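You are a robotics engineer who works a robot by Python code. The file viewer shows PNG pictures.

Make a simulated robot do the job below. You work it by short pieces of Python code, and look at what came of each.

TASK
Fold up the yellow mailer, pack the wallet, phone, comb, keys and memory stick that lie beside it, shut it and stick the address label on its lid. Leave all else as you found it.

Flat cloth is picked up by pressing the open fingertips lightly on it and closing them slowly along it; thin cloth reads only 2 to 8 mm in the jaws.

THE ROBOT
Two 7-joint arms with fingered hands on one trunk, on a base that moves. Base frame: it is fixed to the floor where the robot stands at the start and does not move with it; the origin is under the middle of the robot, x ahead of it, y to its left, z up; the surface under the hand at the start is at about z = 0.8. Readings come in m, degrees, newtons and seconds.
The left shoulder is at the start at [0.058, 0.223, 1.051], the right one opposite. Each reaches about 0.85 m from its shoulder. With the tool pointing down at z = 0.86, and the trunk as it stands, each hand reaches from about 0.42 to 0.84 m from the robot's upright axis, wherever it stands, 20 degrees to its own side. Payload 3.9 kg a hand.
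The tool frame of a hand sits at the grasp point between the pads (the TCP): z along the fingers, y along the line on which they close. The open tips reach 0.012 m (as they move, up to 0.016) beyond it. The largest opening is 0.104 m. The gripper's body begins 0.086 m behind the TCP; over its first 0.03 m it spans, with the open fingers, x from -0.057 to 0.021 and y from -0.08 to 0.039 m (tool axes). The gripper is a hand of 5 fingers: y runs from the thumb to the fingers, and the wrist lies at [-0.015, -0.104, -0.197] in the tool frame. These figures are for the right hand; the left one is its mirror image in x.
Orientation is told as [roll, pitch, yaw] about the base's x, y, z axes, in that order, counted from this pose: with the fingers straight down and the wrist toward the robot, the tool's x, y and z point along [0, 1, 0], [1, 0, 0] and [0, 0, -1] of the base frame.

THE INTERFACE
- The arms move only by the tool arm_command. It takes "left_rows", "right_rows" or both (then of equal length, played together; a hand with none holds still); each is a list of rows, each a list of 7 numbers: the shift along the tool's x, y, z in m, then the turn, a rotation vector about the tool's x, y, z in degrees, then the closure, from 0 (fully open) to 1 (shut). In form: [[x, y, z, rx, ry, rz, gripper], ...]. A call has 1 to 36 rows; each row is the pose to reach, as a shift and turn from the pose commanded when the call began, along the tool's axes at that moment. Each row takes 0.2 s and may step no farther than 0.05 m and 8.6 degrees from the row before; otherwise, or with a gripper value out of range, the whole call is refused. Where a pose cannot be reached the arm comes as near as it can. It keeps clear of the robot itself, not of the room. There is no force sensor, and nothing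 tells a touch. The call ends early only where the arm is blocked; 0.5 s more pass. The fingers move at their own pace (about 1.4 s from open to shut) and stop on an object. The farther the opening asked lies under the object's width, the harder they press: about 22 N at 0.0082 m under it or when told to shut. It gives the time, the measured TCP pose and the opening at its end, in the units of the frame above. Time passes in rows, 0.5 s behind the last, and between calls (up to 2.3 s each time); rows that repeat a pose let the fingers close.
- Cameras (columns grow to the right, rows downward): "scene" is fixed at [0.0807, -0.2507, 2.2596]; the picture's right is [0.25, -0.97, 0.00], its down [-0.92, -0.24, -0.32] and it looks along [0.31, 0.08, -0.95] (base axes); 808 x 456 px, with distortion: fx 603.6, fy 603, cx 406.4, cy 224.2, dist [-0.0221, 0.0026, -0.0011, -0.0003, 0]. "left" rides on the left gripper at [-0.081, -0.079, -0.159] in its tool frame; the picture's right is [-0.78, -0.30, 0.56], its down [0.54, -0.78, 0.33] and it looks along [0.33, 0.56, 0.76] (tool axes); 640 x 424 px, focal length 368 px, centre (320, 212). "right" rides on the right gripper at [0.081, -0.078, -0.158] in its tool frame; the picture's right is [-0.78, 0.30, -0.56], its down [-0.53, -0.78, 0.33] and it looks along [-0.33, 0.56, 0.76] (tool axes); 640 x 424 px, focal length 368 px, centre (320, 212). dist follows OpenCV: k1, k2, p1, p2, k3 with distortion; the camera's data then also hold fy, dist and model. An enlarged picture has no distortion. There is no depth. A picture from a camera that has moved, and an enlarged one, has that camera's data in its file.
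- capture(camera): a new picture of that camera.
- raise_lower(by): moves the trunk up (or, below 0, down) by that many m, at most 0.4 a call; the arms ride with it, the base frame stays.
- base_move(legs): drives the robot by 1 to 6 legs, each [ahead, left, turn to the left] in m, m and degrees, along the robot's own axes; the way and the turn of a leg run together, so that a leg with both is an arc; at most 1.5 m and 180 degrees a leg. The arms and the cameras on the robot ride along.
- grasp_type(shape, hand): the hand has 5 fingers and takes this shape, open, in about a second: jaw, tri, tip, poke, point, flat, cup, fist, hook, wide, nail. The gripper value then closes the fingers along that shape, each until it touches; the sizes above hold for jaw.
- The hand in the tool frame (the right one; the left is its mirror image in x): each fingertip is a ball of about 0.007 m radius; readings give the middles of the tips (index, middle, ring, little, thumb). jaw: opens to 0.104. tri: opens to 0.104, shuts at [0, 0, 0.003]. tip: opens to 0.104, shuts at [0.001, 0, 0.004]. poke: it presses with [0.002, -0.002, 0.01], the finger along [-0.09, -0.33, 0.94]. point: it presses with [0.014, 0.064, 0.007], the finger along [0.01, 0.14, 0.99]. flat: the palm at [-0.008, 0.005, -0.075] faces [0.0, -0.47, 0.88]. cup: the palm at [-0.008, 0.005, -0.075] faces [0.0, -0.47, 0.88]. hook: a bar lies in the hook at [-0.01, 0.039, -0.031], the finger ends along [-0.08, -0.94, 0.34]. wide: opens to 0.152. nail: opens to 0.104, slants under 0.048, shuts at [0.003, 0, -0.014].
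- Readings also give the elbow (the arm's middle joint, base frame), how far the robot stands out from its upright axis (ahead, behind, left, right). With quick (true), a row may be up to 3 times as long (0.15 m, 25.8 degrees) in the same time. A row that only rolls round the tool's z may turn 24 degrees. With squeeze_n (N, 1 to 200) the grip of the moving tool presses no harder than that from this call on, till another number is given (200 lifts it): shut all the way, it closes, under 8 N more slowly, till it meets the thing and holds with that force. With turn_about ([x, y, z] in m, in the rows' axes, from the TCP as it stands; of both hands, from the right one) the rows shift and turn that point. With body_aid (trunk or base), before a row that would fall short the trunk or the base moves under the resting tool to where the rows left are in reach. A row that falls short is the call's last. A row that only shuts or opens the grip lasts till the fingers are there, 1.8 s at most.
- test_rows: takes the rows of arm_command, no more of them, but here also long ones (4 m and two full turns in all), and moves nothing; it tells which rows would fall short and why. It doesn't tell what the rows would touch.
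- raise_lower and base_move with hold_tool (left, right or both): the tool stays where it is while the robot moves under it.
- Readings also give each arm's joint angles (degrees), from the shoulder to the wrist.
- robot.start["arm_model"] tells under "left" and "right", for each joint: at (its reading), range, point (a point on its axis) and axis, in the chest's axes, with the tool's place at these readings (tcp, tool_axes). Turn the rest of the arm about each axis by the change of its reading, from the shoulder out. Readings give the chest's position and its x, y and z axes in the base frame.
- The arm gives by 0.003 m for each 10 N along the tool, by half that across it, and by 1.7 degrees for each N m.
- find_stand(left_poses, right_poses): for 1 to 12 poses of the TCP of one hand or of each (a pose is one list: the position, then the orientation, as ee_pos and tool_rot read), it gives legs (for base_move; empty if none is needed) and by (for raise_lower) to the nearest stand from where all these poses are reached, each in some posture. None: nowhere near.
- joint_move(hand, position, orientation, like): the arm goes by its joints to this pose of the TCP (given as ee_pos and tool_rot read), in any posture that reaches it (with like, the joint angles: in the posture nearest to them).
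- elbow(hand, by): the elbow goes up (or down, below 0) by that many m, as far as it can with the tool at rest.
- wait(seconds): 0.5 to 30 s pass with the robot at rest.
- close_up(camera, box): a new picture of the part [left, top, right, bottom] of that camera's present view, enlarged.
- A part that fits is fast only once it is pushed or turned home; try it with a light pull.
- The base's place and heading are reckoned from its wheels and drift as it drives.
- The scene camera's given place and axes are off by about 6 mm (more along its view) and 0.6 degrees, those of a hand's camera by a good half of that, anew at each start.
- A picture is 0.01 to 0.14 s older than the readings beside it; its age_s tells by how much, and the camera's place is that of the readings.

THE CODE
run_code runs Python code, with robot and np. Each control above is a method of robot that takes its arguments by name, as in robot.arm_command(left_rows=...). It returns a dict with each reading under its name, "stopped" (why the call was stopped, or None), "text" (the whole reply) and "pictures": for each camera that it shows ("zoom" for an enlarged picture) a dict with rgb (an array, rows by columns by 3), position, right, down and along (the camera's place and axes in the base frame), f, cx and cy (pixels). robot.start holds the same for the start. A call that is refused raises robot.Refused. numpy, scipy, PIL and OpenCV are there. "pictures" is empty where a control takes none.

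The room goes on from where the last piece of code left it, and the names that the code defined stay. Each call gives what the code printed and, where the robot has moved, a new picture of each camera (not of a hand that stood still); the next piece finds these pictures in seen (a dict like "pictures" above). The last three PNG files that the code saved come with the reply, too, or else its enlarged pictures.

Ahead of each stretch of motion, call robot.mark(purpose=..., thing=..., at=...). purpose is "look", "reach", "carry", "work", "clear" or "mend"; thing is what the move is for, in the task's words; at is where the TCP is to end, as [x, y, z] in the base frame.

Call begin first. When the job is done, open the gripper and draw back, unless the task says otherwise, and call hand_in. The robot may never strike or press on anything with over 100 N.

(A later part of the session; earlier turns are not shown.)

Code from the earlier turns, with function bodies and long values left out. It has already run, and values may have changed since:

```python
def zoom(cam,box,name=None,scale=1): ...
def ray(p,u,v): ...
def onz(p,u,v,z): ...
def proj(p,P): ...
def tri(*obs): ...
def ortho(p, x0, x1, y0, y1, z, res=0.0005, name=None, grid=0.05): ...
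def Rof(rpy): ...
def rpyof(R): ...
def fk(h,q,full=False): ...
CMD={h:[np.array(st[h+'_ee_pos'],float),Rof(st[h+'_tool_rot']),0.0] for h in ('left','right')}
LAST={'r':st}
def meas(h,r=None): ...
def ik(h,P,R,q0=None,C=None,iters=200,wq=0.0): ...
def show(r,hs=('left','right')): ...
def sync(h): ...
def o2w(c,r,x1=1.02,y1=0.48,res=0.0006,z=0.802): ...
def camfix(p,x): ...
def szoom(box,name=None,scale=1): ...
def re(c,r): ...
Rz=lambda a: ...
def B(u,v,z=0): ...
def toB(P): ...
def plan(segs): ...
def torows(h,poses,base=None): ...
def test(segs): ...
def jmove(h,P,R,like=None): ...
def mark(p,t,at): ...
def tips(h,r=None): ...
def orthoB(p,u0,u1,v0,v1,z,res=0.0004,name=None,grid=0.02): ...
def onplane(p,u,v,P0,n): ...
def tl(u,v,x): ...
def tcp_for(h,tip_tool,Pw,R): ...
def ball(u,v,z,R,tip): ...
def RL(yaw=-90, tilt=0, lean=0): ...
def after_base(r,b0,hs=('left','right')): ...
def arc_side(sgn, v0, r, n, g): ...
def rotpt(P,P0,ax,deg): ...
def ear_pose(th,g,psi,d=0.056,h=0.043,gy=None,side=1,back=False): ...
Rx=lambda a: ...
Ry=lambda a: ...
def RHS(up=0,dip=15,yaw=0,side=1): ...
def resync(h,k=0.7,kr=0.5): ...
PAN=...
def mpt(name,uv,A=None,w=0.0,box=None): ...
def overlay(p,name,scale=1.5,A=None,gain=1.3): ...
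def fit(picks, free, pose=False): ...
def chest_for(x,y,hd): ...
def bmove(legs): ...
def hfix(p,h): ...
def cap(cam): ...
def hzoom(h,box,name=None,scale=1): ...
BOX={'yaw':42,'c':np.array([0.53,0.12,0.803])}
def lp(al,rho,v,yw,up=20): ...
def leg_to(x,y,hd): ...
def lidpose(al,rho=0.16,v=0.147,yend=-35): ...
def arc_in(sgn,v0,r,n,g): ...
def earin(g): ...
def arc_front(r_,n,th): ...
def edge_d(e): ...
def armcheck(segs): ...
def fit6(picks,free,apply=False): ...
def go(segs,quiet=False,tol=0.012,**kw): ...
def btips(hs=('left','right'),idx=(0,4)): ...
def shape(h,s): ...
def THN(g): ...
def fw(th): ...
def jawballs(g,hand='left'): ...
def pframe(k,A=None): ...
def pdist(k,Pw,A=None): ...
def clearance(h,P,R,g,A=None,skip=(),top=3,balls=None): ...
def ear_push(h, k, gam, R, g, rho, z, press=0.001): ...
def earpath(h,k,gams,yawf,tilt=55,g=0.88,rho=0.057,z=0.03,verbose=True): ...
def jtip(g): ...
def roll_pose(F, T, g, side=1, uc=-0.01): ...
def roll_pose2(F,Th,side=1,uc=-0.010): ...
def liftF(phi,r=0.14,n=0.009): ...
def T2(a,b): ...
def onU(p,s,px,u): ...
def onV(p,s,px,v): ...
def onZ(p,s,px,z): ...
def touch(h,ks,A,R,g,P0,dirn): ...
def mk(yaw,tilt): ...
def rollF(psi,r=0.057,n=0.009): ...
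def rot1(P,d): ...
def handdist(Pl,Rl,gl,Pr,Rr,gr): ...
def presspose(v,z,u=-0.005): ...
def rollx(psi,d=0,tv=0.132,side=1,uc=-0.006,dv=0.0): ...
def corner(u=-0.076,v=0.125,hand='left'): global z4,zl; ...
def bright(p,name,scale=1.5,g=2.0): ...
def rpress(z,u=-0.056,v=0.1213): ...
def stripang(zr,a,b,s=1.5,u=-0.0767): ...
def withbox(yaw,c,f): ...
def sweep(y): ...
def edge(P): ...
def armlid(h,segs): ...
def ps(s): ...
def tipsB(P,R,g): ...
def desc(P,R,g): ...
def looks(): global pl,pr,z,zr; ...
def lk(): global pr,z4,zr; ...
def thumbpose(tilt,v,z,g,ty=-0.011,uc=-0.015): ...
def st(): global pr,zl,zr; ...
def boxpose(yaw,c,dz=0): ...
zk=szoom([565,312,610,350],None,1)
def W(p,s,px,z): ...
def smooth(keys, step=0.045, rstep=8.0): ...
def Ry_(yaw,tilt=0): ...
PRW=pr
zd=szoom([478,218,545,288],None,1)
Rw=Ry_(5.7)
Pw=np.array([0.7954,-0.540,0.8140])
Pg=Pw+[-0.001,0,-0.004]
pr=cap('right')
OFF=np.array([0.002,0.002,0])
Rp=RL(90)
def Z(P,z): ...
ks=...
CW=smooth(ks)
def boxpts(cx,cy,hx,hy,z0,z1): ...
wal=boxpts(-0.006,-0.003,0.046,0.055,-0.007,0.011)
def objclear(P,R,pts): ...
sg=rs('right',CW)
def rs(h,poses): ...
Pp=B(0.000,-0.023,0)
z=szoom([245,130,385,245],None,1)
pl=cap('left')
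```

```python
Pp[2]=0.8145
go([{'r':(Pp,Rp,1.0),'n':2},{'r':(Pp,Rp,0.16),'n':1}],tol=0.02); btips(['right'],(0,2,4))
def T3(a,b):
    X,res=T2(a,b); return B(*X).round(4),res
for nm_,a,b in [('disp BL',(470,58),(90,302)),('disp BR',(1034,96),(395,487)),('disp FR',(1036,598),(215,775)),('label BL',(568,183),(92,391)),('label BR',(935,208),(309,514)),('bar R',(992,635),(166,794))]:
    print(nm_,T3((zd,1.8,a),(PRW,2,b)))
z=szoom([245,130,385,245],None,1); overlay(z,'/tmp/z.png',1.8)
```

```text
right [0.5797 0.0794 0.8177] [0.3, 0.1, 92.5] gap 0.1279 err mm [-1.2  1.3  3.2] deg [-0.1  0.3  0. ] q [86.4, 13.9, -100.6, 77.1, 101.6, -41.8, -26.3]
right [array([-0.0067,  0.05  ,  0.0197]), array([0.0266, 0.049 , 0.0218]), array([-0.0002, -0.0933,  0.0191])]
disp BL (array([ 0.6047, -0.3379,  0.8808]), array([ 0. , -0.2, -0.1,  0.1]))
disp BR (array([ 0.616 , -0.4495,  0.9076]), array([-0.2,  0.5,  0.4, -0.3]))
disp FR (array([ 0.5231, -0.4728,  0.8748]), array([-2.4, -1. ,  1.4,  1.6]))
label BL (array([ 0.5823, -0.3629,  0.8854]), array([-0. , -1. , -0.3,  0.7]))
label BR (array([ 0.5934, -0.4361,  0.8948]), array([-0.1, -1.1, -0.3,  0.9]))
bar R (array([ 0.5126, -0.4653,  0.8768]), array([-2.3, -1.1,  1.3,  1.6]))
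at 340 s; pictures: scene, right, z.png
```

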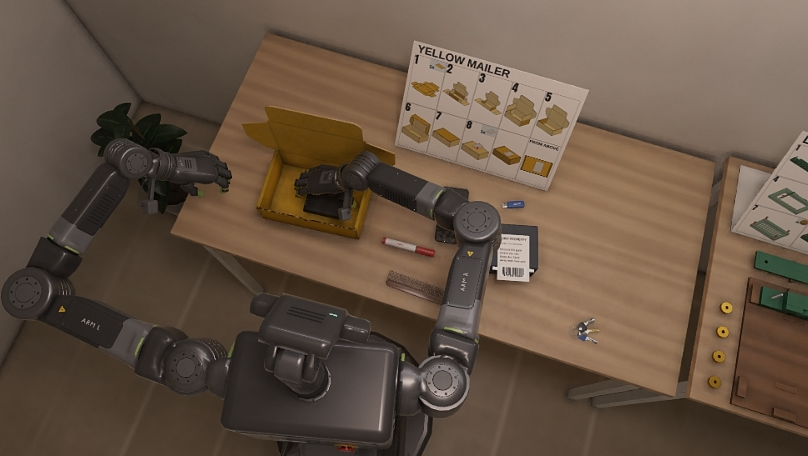

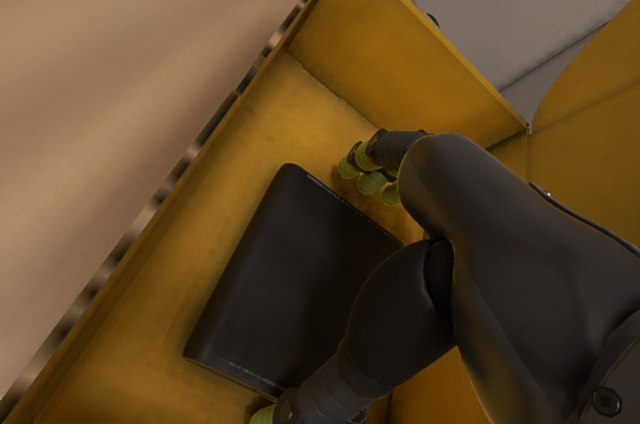

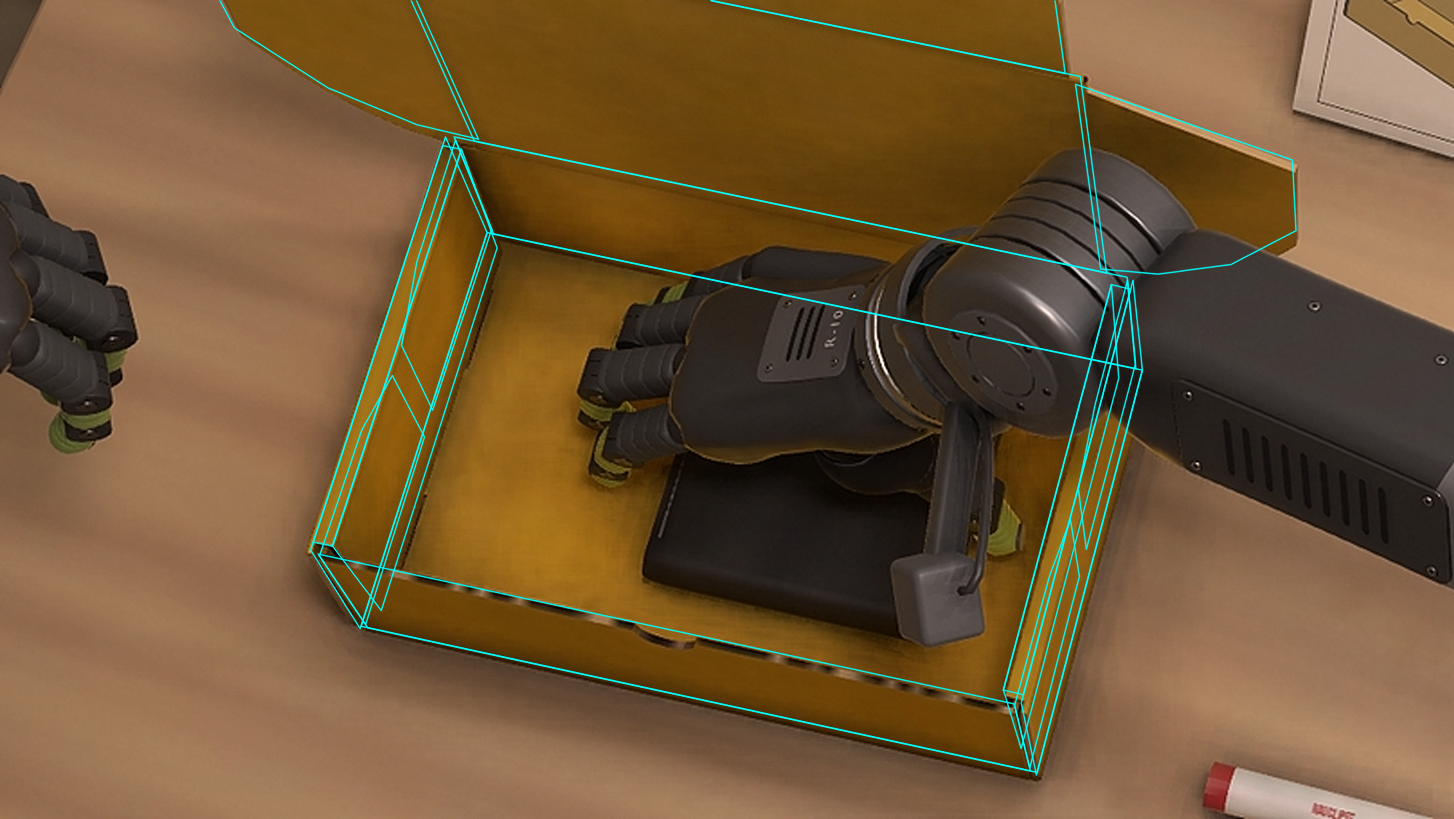

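```python
Rs_=Ry_(18.7); Pst=np.array([0.701,-0.397,0.812])+OFF
mark('clear','wallet',Z(Pp,0.93))
ks=[tuple(CMD['right']),(Z(Pp,0.87),Rp,0.16),(Z(Pp+[-0.008,-0.02,0],0.935),RL(88),0.25),(np.array([0.575,-0.12,0.965]),Ry_(68),0.32),(np.array([0.64,-0.30,0.96]),Ry_(36),0.32),(np.array([0.692,-0.392,0.925]),Rs_,0.32)]
pa=smooth(ks); print([clearance('right',p[0],p[1],0.0,top=1)[0][0] for p in pa])
go(rs('right',pa[:3]),tol=0.02,quiet=True) if False else None
mark('reach','memory stick',Pst)
go(rs('right',pa),tol=0.02)
r=shape('right','tip'); print(r['right_fingertips'],r['right_finger_gap'])
pr=cap('right'); c=proj(pr,Pst[None])[0]
zr=hzoom('right',[int(c[0]-60),int(c[1]-45),int(c[0]+60),int(c[1]+45)],None,1); bright(zr,'/tmp/a.png',1.8,1.2)
z=szoom([245,130,385,245],None,1); overlay(z,'/tmp/z.png',1.8)
```

```text
[19.1, 21.4, 26.7, 26.7, 27.5, 26.8, 24.6, 29.1, 58.1, 84.5, 119.9, 161.0, 203.1, 245.8, 262.7]
right [ 0.6897 -0.3942  0.9264] [0.0, 0.2, 19.0] gap 0.1035 err mm [-2.3 -2.2  1.4] deg [-0.1  0.2  0.3] q [105.1, 74.7, -107.0, 98.1, 80.8, -48.2, 18.9]
[[-0.0003, 0.0579, 0.0024], [-0.0097, -0.0032, -0.0455], [-0.0245, -0.0069, -0.0523], [-0.0361, -0.009, -0.0542], [-0.0002, -0.0589, 0.0017]] 0.099
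at 345 s; pictures: scene, right, a.png, z.png
```

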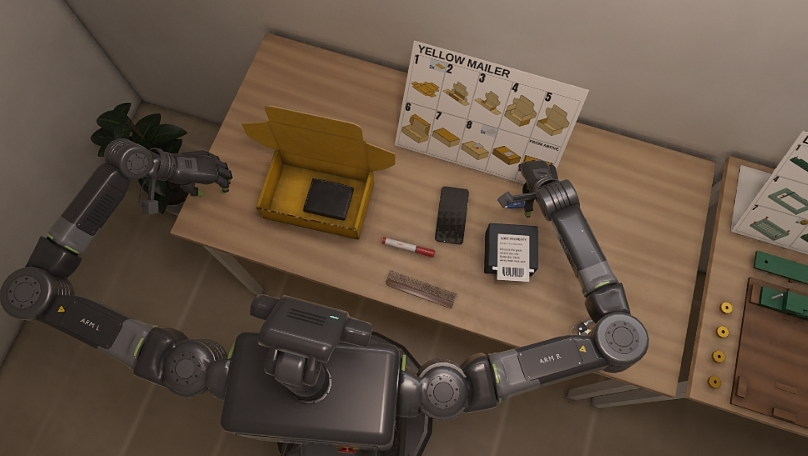

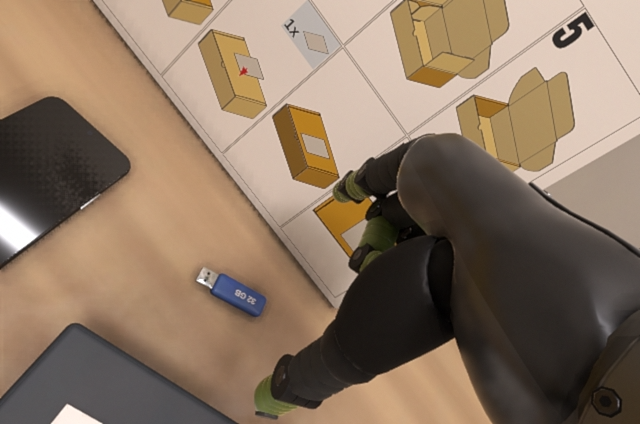

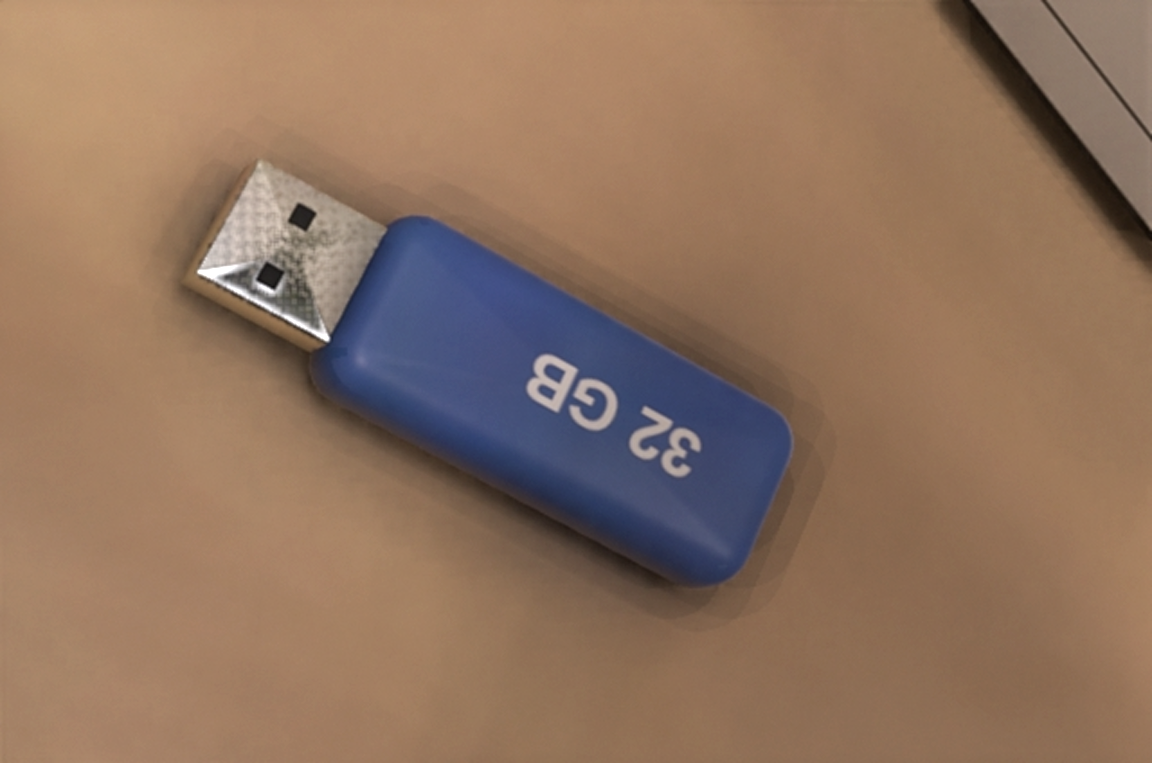

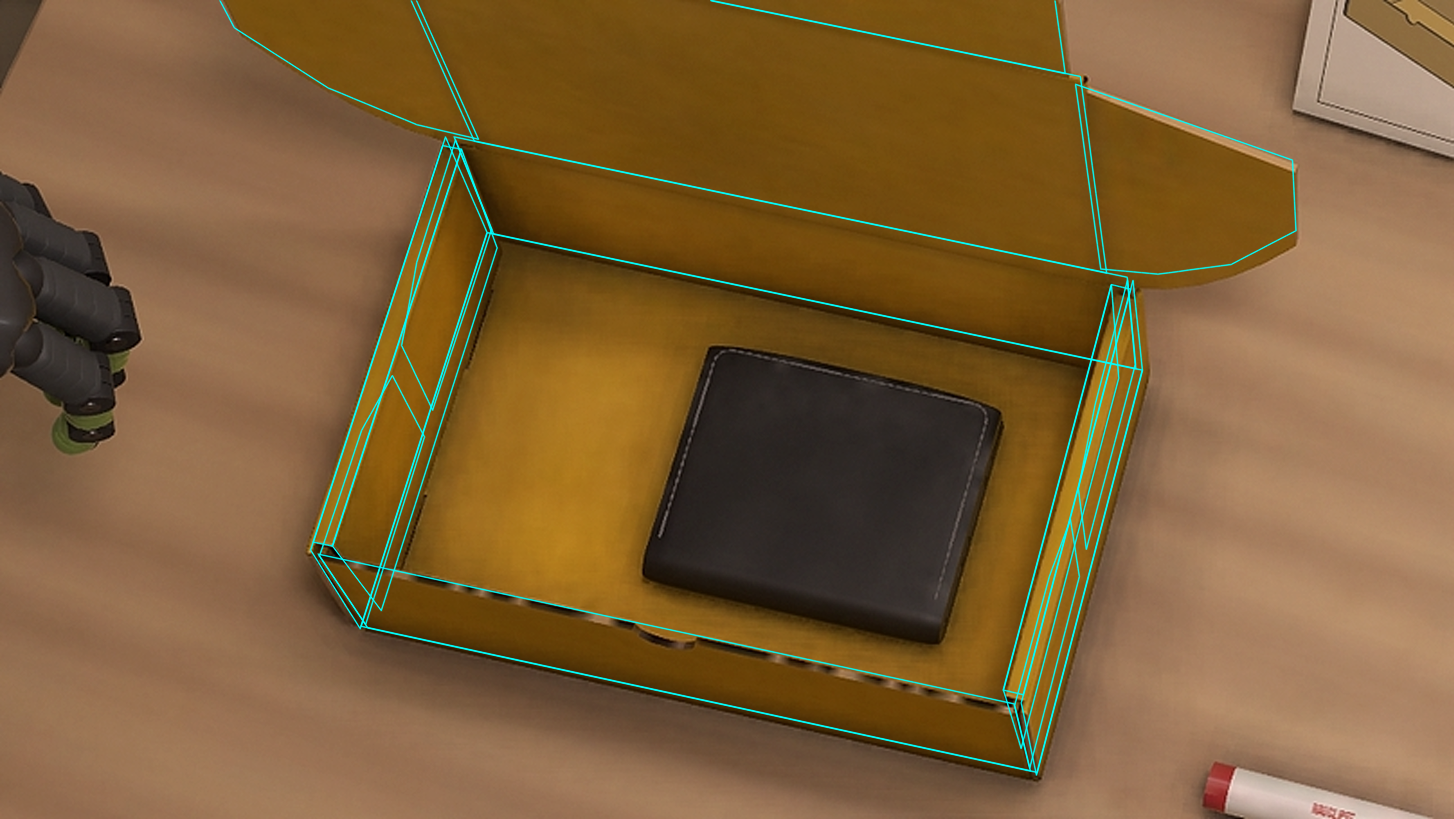

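```python
a=W(zr,1.8,(365,292),0.807); b=W(zr,1.8,(765,500),0.807); print(a,b,np.degrees(np.arctan2(b[1]-a[1],b[0]-a[0]))+90)
cs=a+0.42*(b-a); print(cs)
Pst=np.array([cs[0],cs[1],0.8100]); Rs_=Ry_(18.5)
go([{'r':(Z(Pst+[-0.003,0,0],0.885),Rs_,0.45),'n':1,'v':0.05},{'r':(Z(Pst,0.845),Rs_,0.62),'n':2},{'r':(Z(Pst,0.822),Rs_,0.64),'n':1},{'r':(Pst,Rs_,0.64),'n':2}],tol=0.02)
print(tips('right')[[0,4]].round(4))
pr=cap('right'); c=proj(pr,Pst[None])[0]
zr=hzoom('right',[int(c[0]-100),int(c[1]-75),int(c[0]+100),int(c[1]+75)],None,1); bright(zr,'/tmp/a.png',1.8,1.3)
```

```text
[ 0.6962 -0.3756  0.807 ] [ 0.7111 -0.4164  0.807 ] 20.061995232196182
[ 0.7025 -0.3927  0.807 ]
right [ 0.7046 -0.3944  0.8129] [0.1, 0.0, 18.5] gap 0.037 err mm [ 2.1 -1.7  2.9] deg [0.1 0.  0. ] q [94.3, 68.6, -114.0, 90.6, 74.0, -31.2, 24.7]
[[ 0.7287 -0.3856  0.8085]
 [ 0.6786 -0.4031  0.81  ]]
at 347 s; pictures: scene, right, a.png
```

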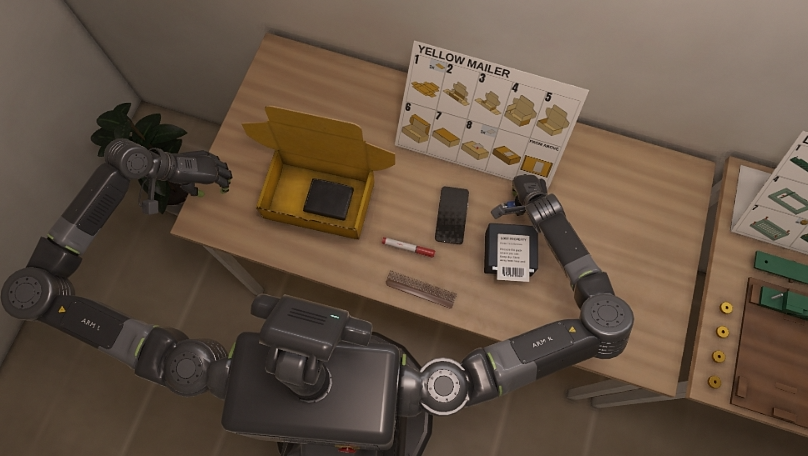

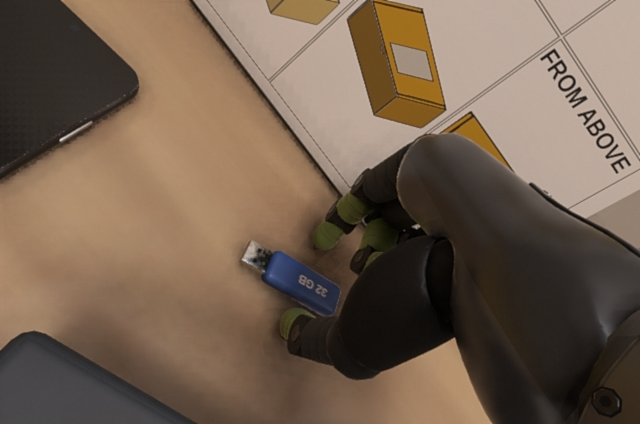

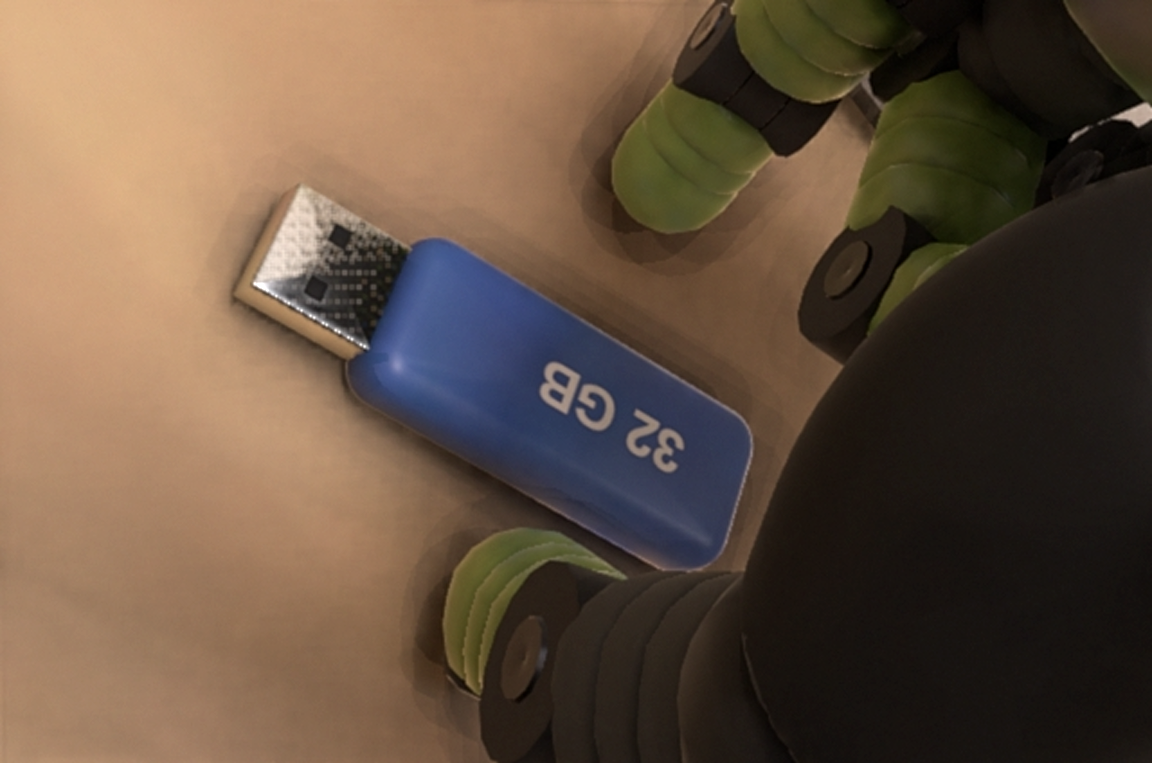

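```python
Pg=Pst+[-0.001,0,-0.0012]
go([{'r':(Pg,Rs_,0.72),'n':1},{'r':(Pg,Rs_,1.0),'n':1}],tol=0.02,squeeze_n=12); print(tips('right')[[0,4]].round(4)); zg=meas('right',LAST['r'])[0][2]
mark('carry','memory stick',B(0.04,0.07,0.012))
go([{'r':(Pg+[0,0,0.01],Rs_,1.0),'n':1},{'r':(Pg+[0,0,0.05],Rs_,1.0),'n':2}],tol=0.02); print(LAST['r']['right_fingertips'])
pr=cap('right'); c=proj(pr,meas('right',LAST['r'])[0][None])[0]
zr=hzoom('right',[int(c[0]-100),int(c[1]-75),int(c[0]+100),int(c[1]+75)],None,1); bright(zr,'/tmp/a.png',1.5,1.3)
```

```text
right [ 0.7039 -0.3927  0.8131] [0.2, 0.0, 18.5] gap 0.0115 err mm [2.4 0.  4.3] deg [ 0.2  0.1 -0. ] q [94.2, 68.6, -113.9, 90.5, 74.1, -31.2, 24.7]
[[ 0.7171 -0.3883  0.8093]
 [ 0.6888 -0.3988  0.8088]]
right [ 0.7027 -0.392   0.8626] [0.1, 0.0, 18.5] gap 0.0141 err mm [1.2 0.7 3.8] deg [0.1 0.  0. ] q [99.0, 71.2, -110.6, 93.9, 77.0, -38.7, 22.0]
[[0.0011, 0.0121, 0.0044], [-0.0093, -0.003, -0.0557], [-0.0255, -0.0068, -0.0628], [-0.0358, -0.0074, -0.069], [0.0005, -0.0137, 0.0024]]
at 350 s; pictures: scene, right, a.png
```

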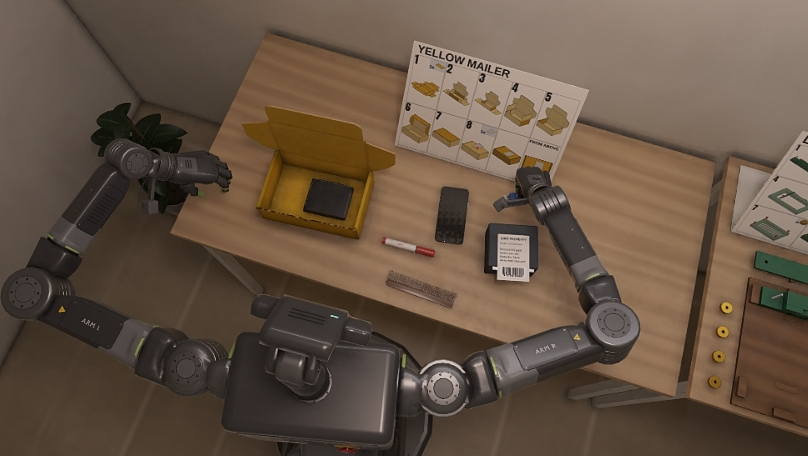

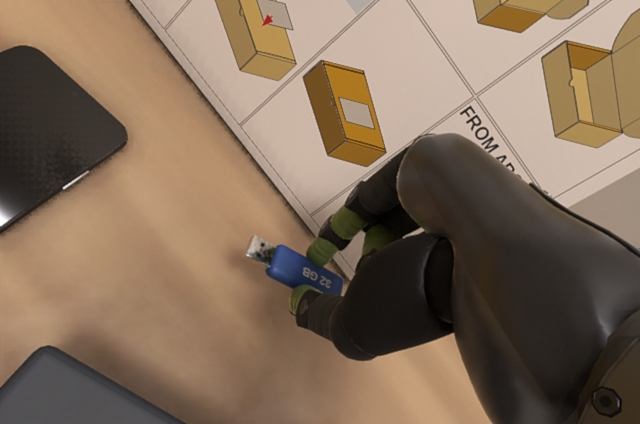

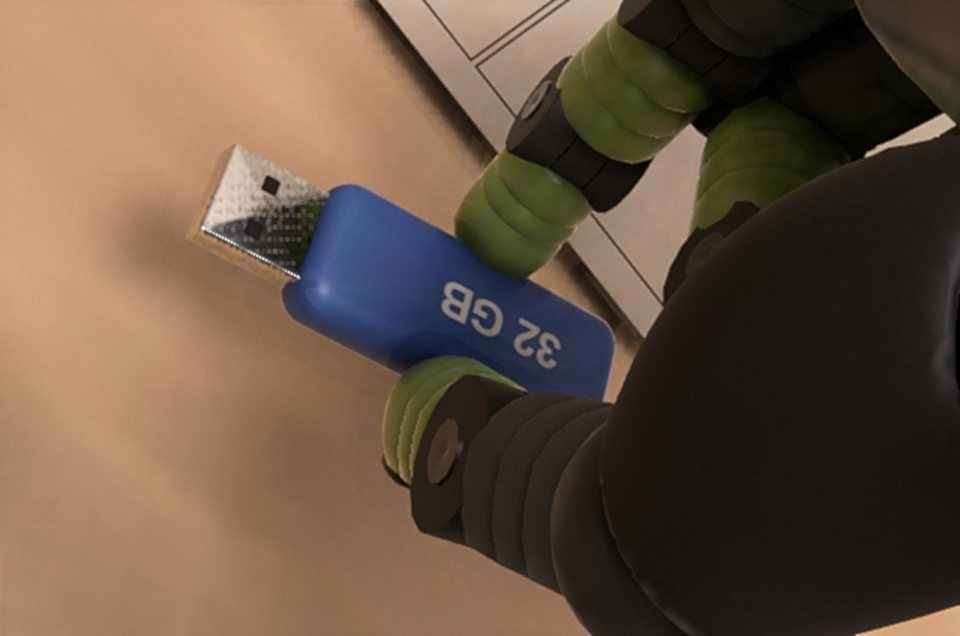

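```python
def tipballs(g,h='right'):
    Pb,rb,nm=jawballs(g,h); m=-1 if h=='left' else 1
    keep=[i for i,n in enumerate(nm) if n[1:] not in ('1','2','3') or n[0] in 'mw']
    ex=np.array([[x*m,y,z] for x in (-0.01,-0.025,-0.037) for y,z in ((0.0,-0.055),(0.018,-0.04),(0.028,-0.05))])
    return np.vstack([Pb[keep],ex]),np.r_[rb[keep],[0.009]*len(ex)],[nm[i] for i in keep]+['curl']*len(ex)
for yaw,tilt,u,v in [(10,18,0.045,0.068),(25,15,0.04,0.068),(25,18,0.043,0.068),(0,18,0.047,0.068)]:
    R=RL(yaw,tilt); P=B(u,v,0.016)
    q,e,p=ik('right',P,R)
    print(yaw,tilt,clearance('right',P,R,0.68,balls=tipballs(0.68),top=4),min(handdist(*CMD['left'],P+[0,0,dz],R,0.8)[0] for dz in (0,0.05,0.1,0.14)),q.round(),round(e,4))
for yaw,tilt,u,v in [(0,0,-0.01,0.07),(20,0,-0.01,0.07),(20,-5,-0.015,0.07)]:
    R=RL(yaw,tilt); P=B(u,v,0.012); q,e,p=ik('right',P,R)
    print('keys',yaw,tilt,clearance('right',P,R,0.42,balls=tipballs(0.42),top=4),min(handdist(*CMD['left'],P+[0,0,dz],R,0.8)[0] for dz in (0,0.05,0.1,0.14)),q.round(),round(e,4))
```

```text
10 18 [(-4.2, 'base', 't4'), (2.4, 'back', 'd0'), (10.4, 'lid', 'curl'), (25.2, 'front', 'w2')] 18.8 [  78.  -10. -102.   70.   22.  -74.   96.] 0.0
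25 15 [(-3.0, 'base', 't4'), (3.3, 'back', 'curl'), (5.1, 'lid', 'curl'), (24.5, 'inL', 'd0')] 53.8 [  80.   -3. -102.   76.   25.  -61.   86.] 0.0001
25 18 [(-4.2, 'base', 't4'), (3.0, 'back', 'curl'), (4.5, 'lid', 'curl'), (25.0, 'inL', 'd0')] 58.5 [  79.   -3. -102.   77.   20.  -62.   88.] 0.0002
0 18 [(-4.2, 'base', 't4'), (-1.1, 'back', 'd0'), (11.2, 'lid', 'p0'), (24.9, 'front', 'w2')] -5.3 [  78.  -15. -102.   63.   24.  -81.  101.] 0.0
keys 0 0 [(-0.4, 'base', 't4'), (11.4, 'front', 'p4'), (29.5, 'inL', 'q4'), (29.5, 'stL', 'q4')] -4.3 [  83.  -15. -101.   66.   46.  -81.   98.] 0.0
keys 20 0 [(-0.4, 'base', 't4'), (14.0, 'front', 'p4'), (20.2, 'inL', 'p0'), (24.3, 'stL', 'm0')] 33.1 [  84.   -8. -102.   73.   46.  -68.   83.] 0.0
keys 20 -5 [(-3.4, 'base', 't0'), (13.0, 'front', 'p4'), (19.1, 'inL', 'p0'), (21.8, 'stL', 'm0')] 24.7 [  86.  -10. -102.   70.   54.  -68.   79.] 0.0
at 350 s; pictures: none, as the robot has not moved
```

```python
Rp=RL(25,15); Pp=Z(B(0.034,0.068,0),0.817)
ks=[tuple(CMD['right']),(np.array([0.675,-0.36,0.925]),Ry_(22,3),1.0),(np.array([0.585,-0.17,0.96]),Ry_(27,10),1.0),(np.array([0.57,0.05,0.955]),Rp,1.0),(Z(B(0.02,0.06,0),0.915),Rp,1.0),(Z(Pp,0.86),Rp,1.0),(Z(Pp,0.826),Rp,1.0)]
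pa=smooth(ks); print([clearance('right',p[0],p[1],0.85,balls=tipballs(0.85),top=1)[0][0] for p in pa]); print(min(handdist(*CMD['left'],p[0],p[1],0.85)[0] for p in pa))
sg=rs('right',pa)+[{'r':(Pp,Rp,1.0),'n':2}]; test(sg)
go(sg,tol=0.02); btips(['right'])
pr=cap('right'); bright(pr,'/tmp/a.png',2,1.4)
```

```text
[250.2, 248.7, 218.5, 181.6, 143.7, 109.1, 80.6, 62.1, 54.5, 52.6, 53.5, 53.3, 46.0, 32.6, 20.4, 9.3, 6.2]
56.1
19 rows: every row is in reach
right fingertips at the last pose, as now bent (base frame): [[0.623, 0.177, 0.82], [0.601, 0.154, 0.873], [0.603, 0.137, 0.879], [0.607, 0.127, 0.885], [0.601, 0.164, 0.814]]
right [0.6123 0.1682 0.8215] [0.2, -14.9, 27.6] gap 0.014 err mm [ 1.3 -2.3  4.5] deg [0.1 0.2 0.2] q [73.3, -1.9, -93.3, 77.3, 19.6, -64.9, 78.7]
right [array([0.0464, 0.0722, 0.0174]), array([0.0232, 0.0614, 0.0121])]
at 355 s; pictures: scene, right, a.png
```

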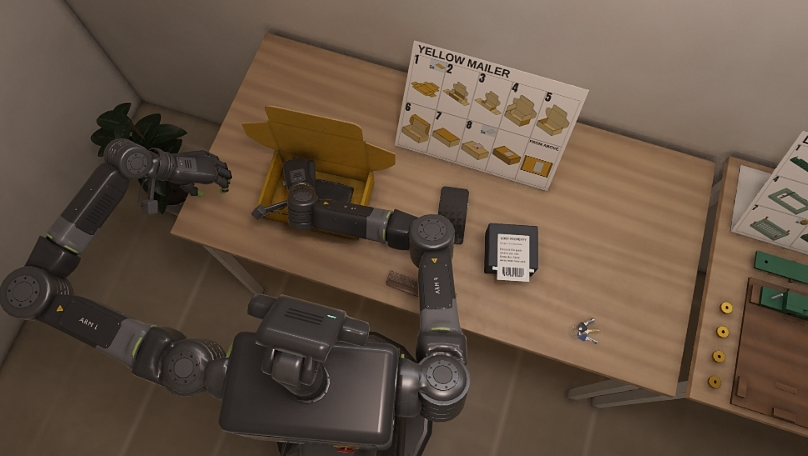

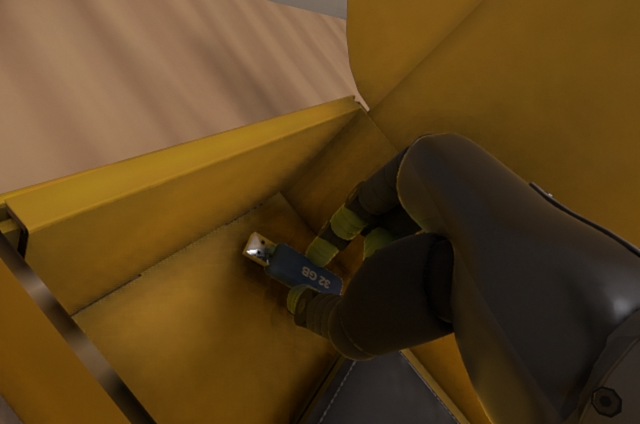

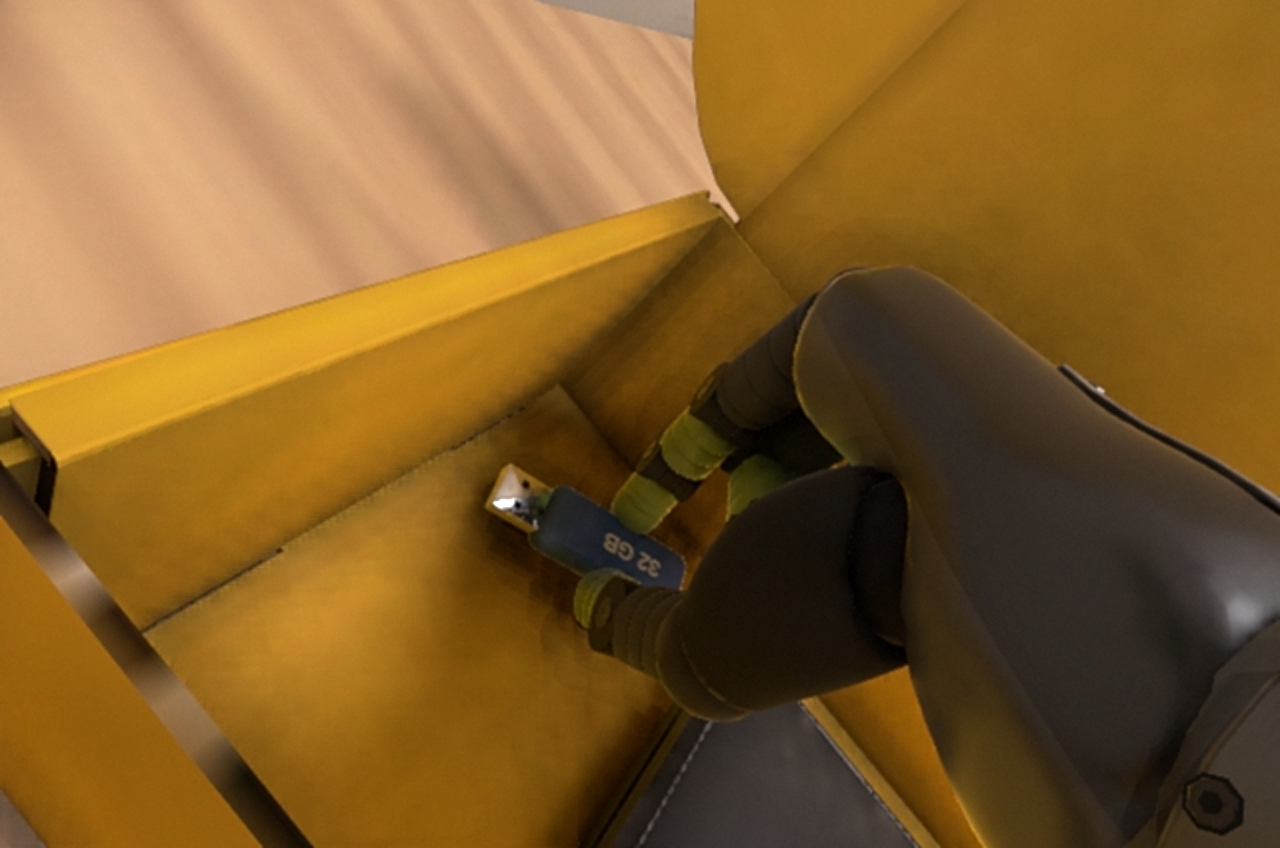

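```python
Pq=Pp+[0,0,-0.003]
go([{'r':(Pq,Rp,1.0),'n':1},{'r':(Pq,Rp,0.70),'n':1}],tol=0.02,quiet=True)
Pk=np.array([0.419,-0.622,0.810])+OFF; Rk=Ry_(19)
ks=[tuple(CMD['right']),(Z(B(0.028,0.066,0),0.86),Rp,0.70),(Z(B(0.015,0.055,0),0.915),Rp,0.68),(np.array([0.575,0.04,0.955]),RL(27,12),0.6),(np.array([0.585,-0.20,0.965]),Ry_(30,6),0.5),(np.array([0.545,-0.45,0.96]),Ry_(24,2),0.42),(np.array([0.44,-0.60,0.915]),Rk,0.38),(Z(Pk,0.865),Rk,0.38)]
pa=smooth(ks); print([clearance('right',p[0],p[1],p[2],balls=tipballs(p[2]),top=1)[0][0] for p in pa[:8]])
sg=rs('right',pa); test(sg); armcheck(sg)
mark('reach','keys',Pk)
go(sg,tol=0.02)
pr=cap('right'); c=proj(pr,Z(Pk,0.806)[None])[0]
zr=hzoom('right',[int(c[0]-90),int(c[1]-70),int(c[0]+90),int(c[1]+70)],None,1); bright(zr,'/tmp/a.png',2,1.2)
z=szoom([245,130,385,245],None,1); bright(z,'/tmp/z.png',1.5,1.3)
```

```text
[14.2, 22.7, 30.7, 38.6, 44.3, 45.4, 44.6, 44.2]
23 rows: every row is in reach
right fingertips at the last pose, as now bent (base frame): [[0.444, -0.613, 0.863], [0.422, -0.63, 0.915], [0.423, -0.647, 0.924], [0.427, -0.658, 0.93], [0.401, -0.628, 0.865]]
right clearance 0.187 (0, array([ 0.477, -0.217,  1.045])) ik err 0.0001 elbow range 81.0 129.0
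right [ 0.423  -0.6225  0.8686] [0.2, 0.1, 19.1] gap 0.0668 err mm [ 2.  -2.5  3.6] deg [0.2 0.2 0.1] q [90.1, 127.0, -102.7, 107.2, 112.0, -43.8, -41.7]
at 362 s; pictures: scene, right, a.png, z.png
```

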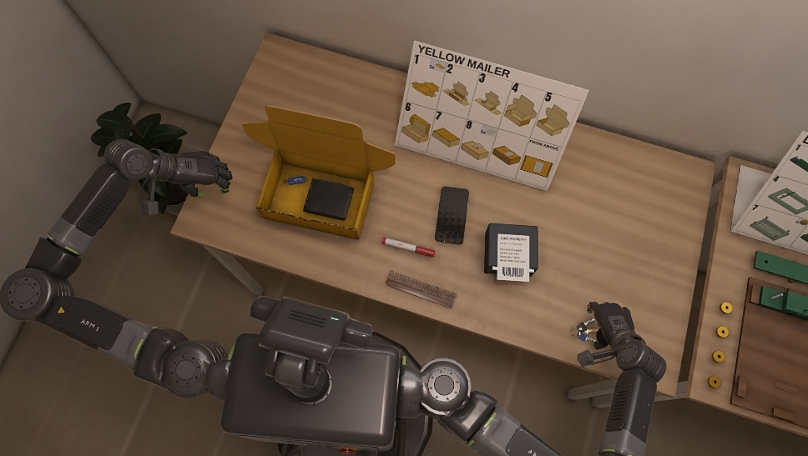

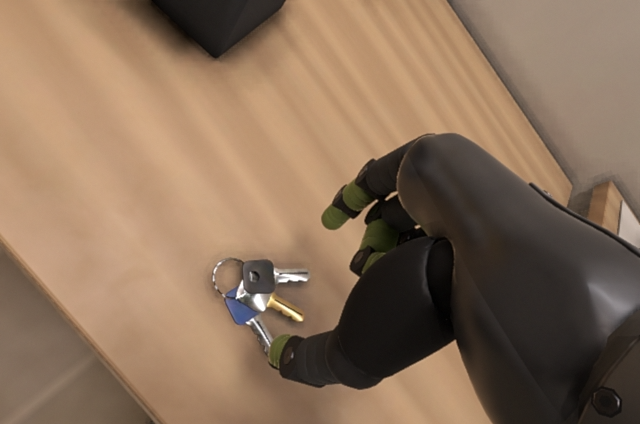

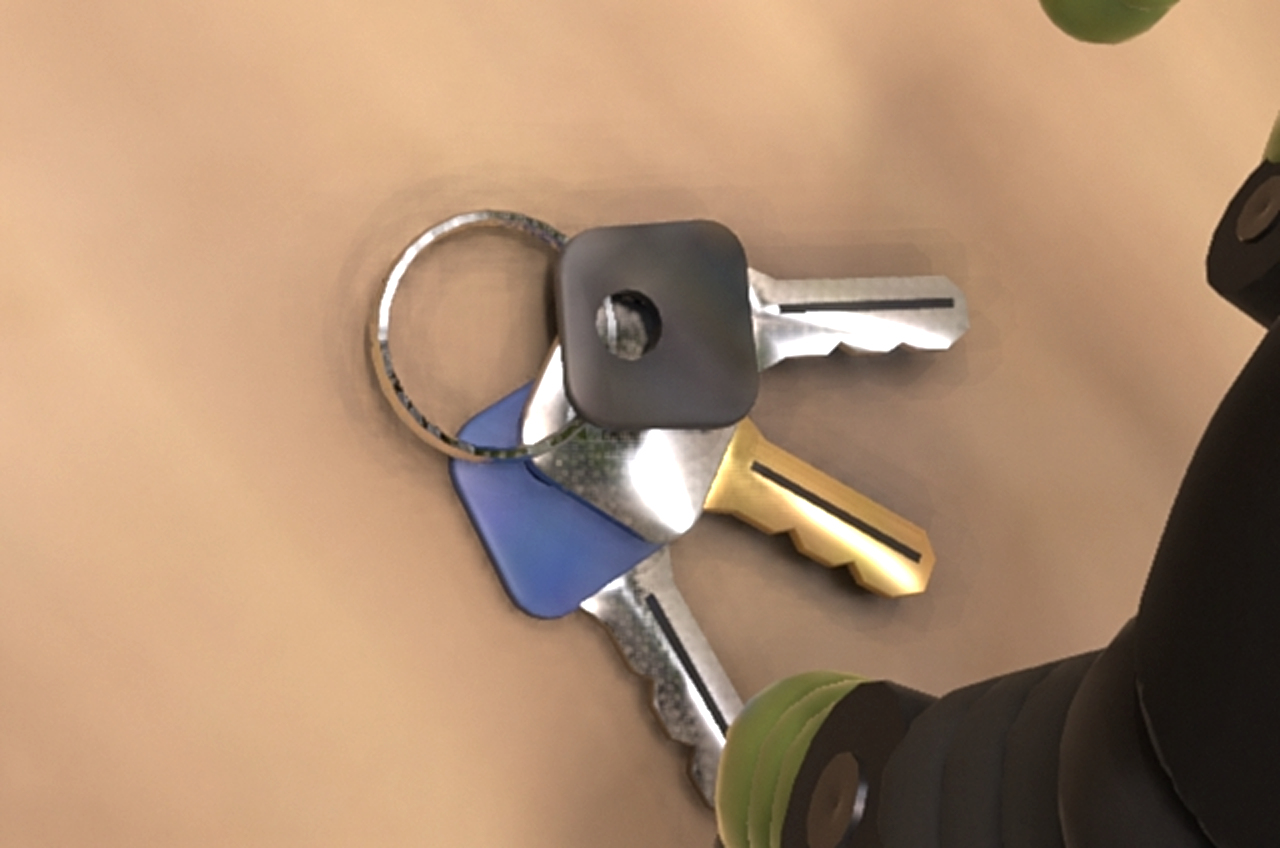

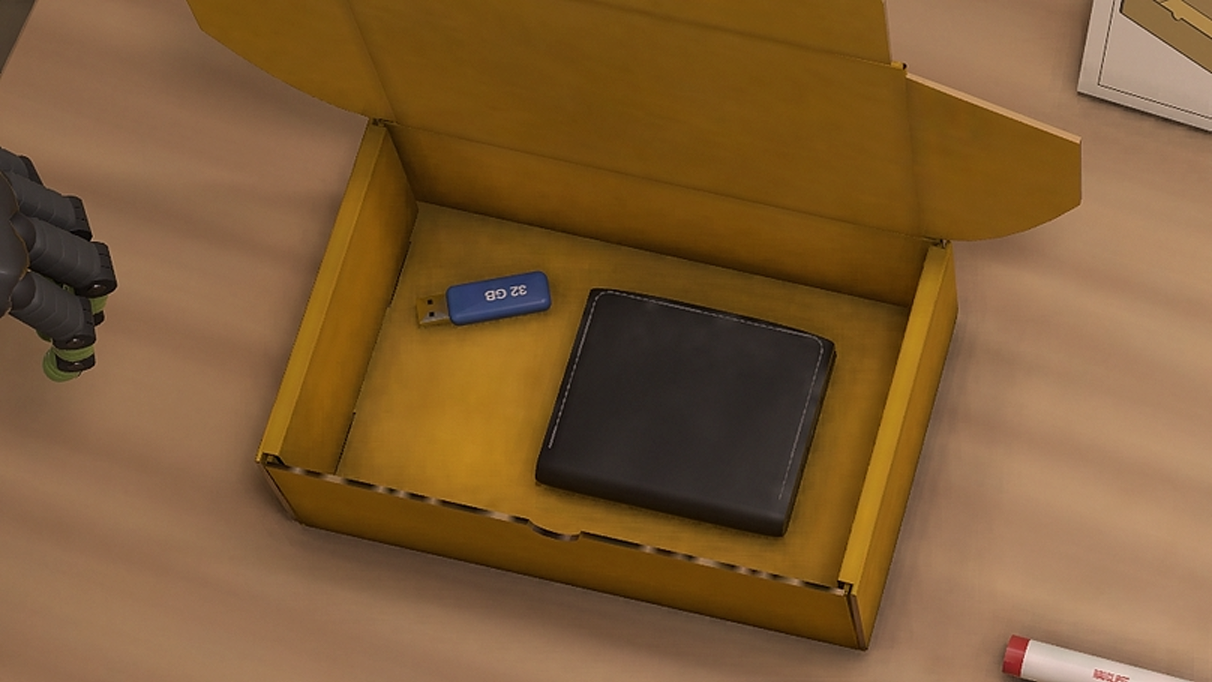

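```python
a=W(zr,2,(712,221),0.810); b=W(zr,2,(524,607),0.805); yk=np.degrees(np.arctan2(a[1]-b[1],a[0]-b[0])); print(a,b,yk,np.linalg.norm((a-b)[:2]))
print(T3((zk,1.6,(513,316)),(zr,2,(629,325))))
ck=(a+b)/2; Rk=Ry_(yk); err=np.array([0.002,-0.002,0])
Pk=np.array([ck[0],ck[1],0.8092])-err
go([{'r':(Z(Pk,0.828),Rk,0.40),'n':1,'v':0.05},{'r':(Pk,Rk,0.42),'n':2}],tol=0.02); print(tips('right')[[0,4]].round(4))
pr=cap('right'); c=proj(pr,Z(ck,0.806)[None])[0]
zr2=hzoom('right',[int(c[0]-100),int(c[1]-85),int(c[0]+100),int(c[1]+85)],None,1); bright(zr2,'/tmp/a.png',2,1.2)
```

```text
[ 0.4414 -0.6096  0.81  ] [ 0.3993 -0.6241  0.805 ] 19.004632402253485 0.04452707041789299
(array([ 0.4201, -0.61  ,  0.8233]), array([-1.3,  0.2,  1.2,  0.5]))
right [ 0.4204 -0.614   0.8114] [0.1, 0.0, 19.0] gap 0.0597 err mm [2.  0.9 2.2] deg [ 0.1  0.  -0. ] q [92.6, 124.7, -114.3, 105.8, 111.4, -34.9, -45.1]
[[ 0.4552 -0.6019  0.8077]
 [ 0.3844 -0.6264  0.8088]]
at 363 s; pictures: scene, right, a.png
```

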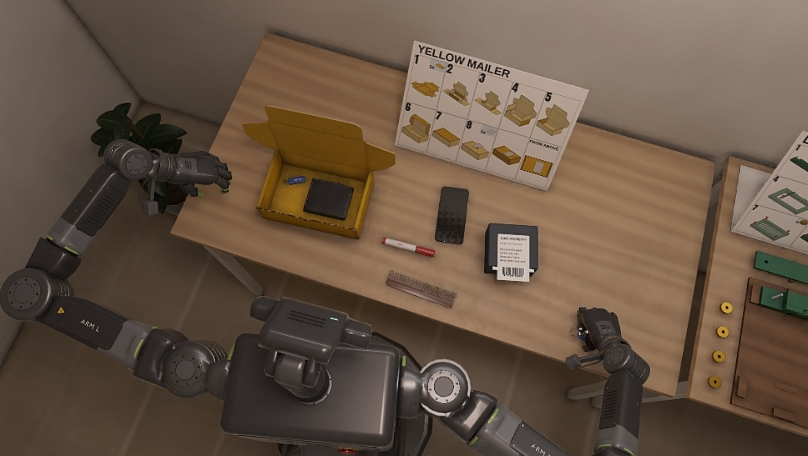

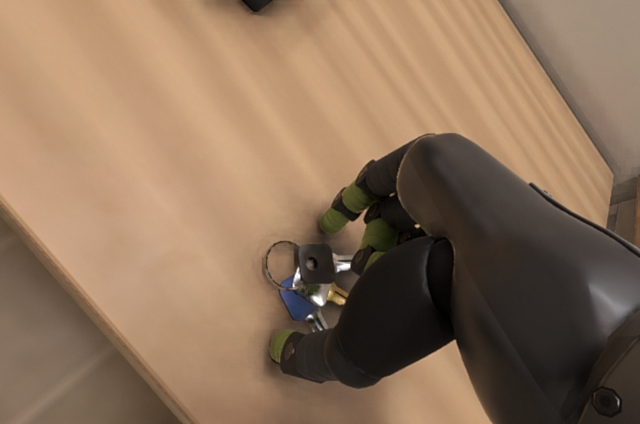

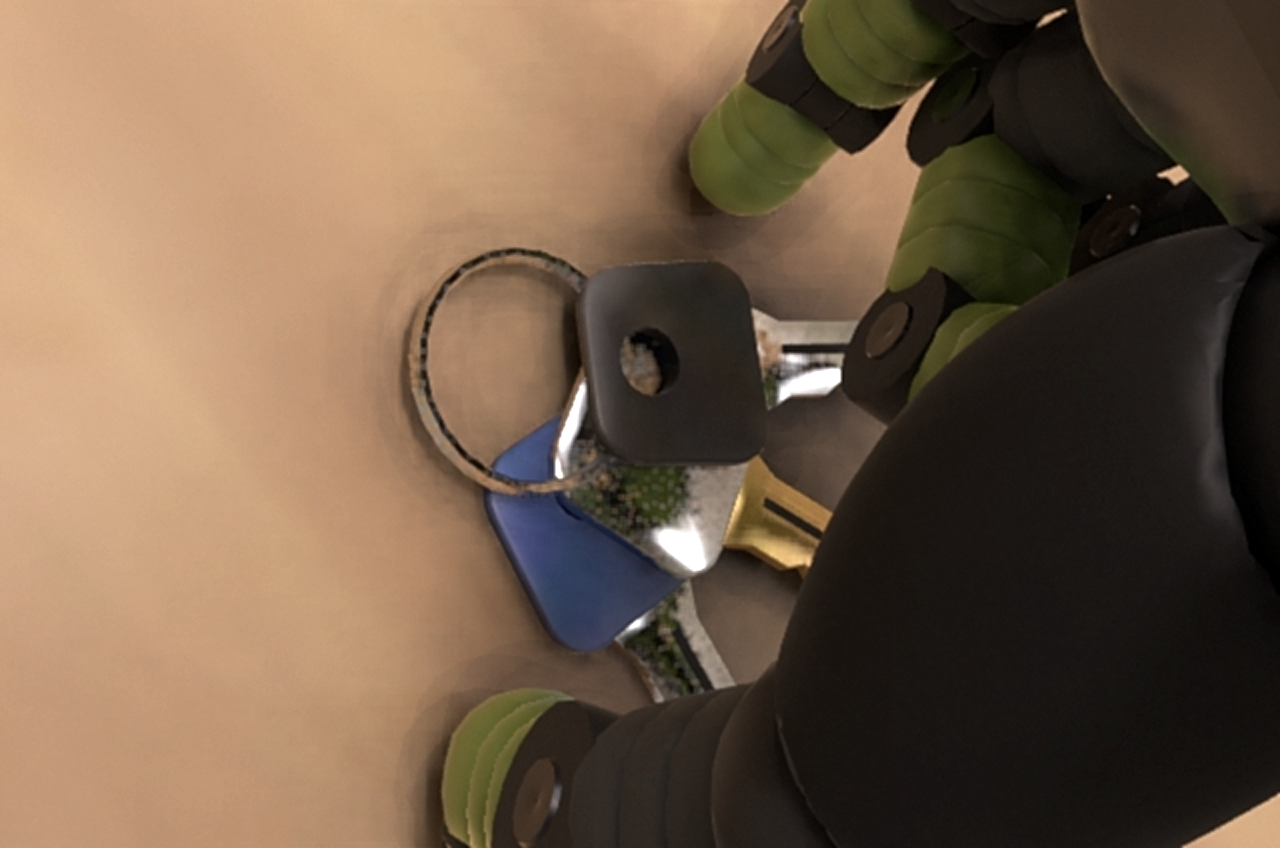

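```python
Pg=Pk+[0.0005,-0.002,-0.0003]
go([{'r':(Pg,Rk,0.5),'n':1},{'r':(Pg,Rk,1.0),'n':1}],tol=0.02,squeeze_n=12); print(tips('right')[[0,4]].round(4))
mark('carry','keys',B(-0.018,0.07,0.012))
go([{'r':(Pg+[0,0,0.008],Rk,1.0),'n':1},{'r':(Pg+[0,0,0.04],Rk,1.0),'n':2}],tol=0.02); print(LAST['r']['right_fingertips'])
pr=cap('right'); c=proj(pr,meas('right',LAST['r'])[0][None])[0]
zr2=hzoom('right',[int(c[0]-100),int(c[1]-85),int(c[0]+100),int(c[1]+85)],None,1); bright(zr2,'/tmp/a.png',1.6,1.2)
```

```text
right [ 0.4184 -0.6163  0.8137] [0.1, 0.0, 19.0] gap 0.0341 err mm [-0.5  0.6  4.8] deg [ 0.1  0.  -0. ] q [92.7, 124.7, -114.1, 105.4, 111.7, -35.4, -45.5]
[[ 0.437  -0.6089  0.811 ]
 [ 0.3953 -0.6247  0.8106]]
right [ 0.4211 -0.6172  0.8519] [0.2, 0.1, 19.0] gap 0.0153 err mm [ 2.2 -0.3  3. ] deg [ 0.2  0.2 -0. ] q [89.6, 126.6, -105.6, 107.8, 111.6, -40.5, -42.0]
[[0.0, 0.0136, 0.0041], [-0.009, -0.0041, -0.0481], [-0.0248, -0.0065, -0.0562], [-0.036, -0.0082, -0.0634], [0.0001, -0.0149, 0.0031]]
at 365 s; pictures: scene, right, a.png
```

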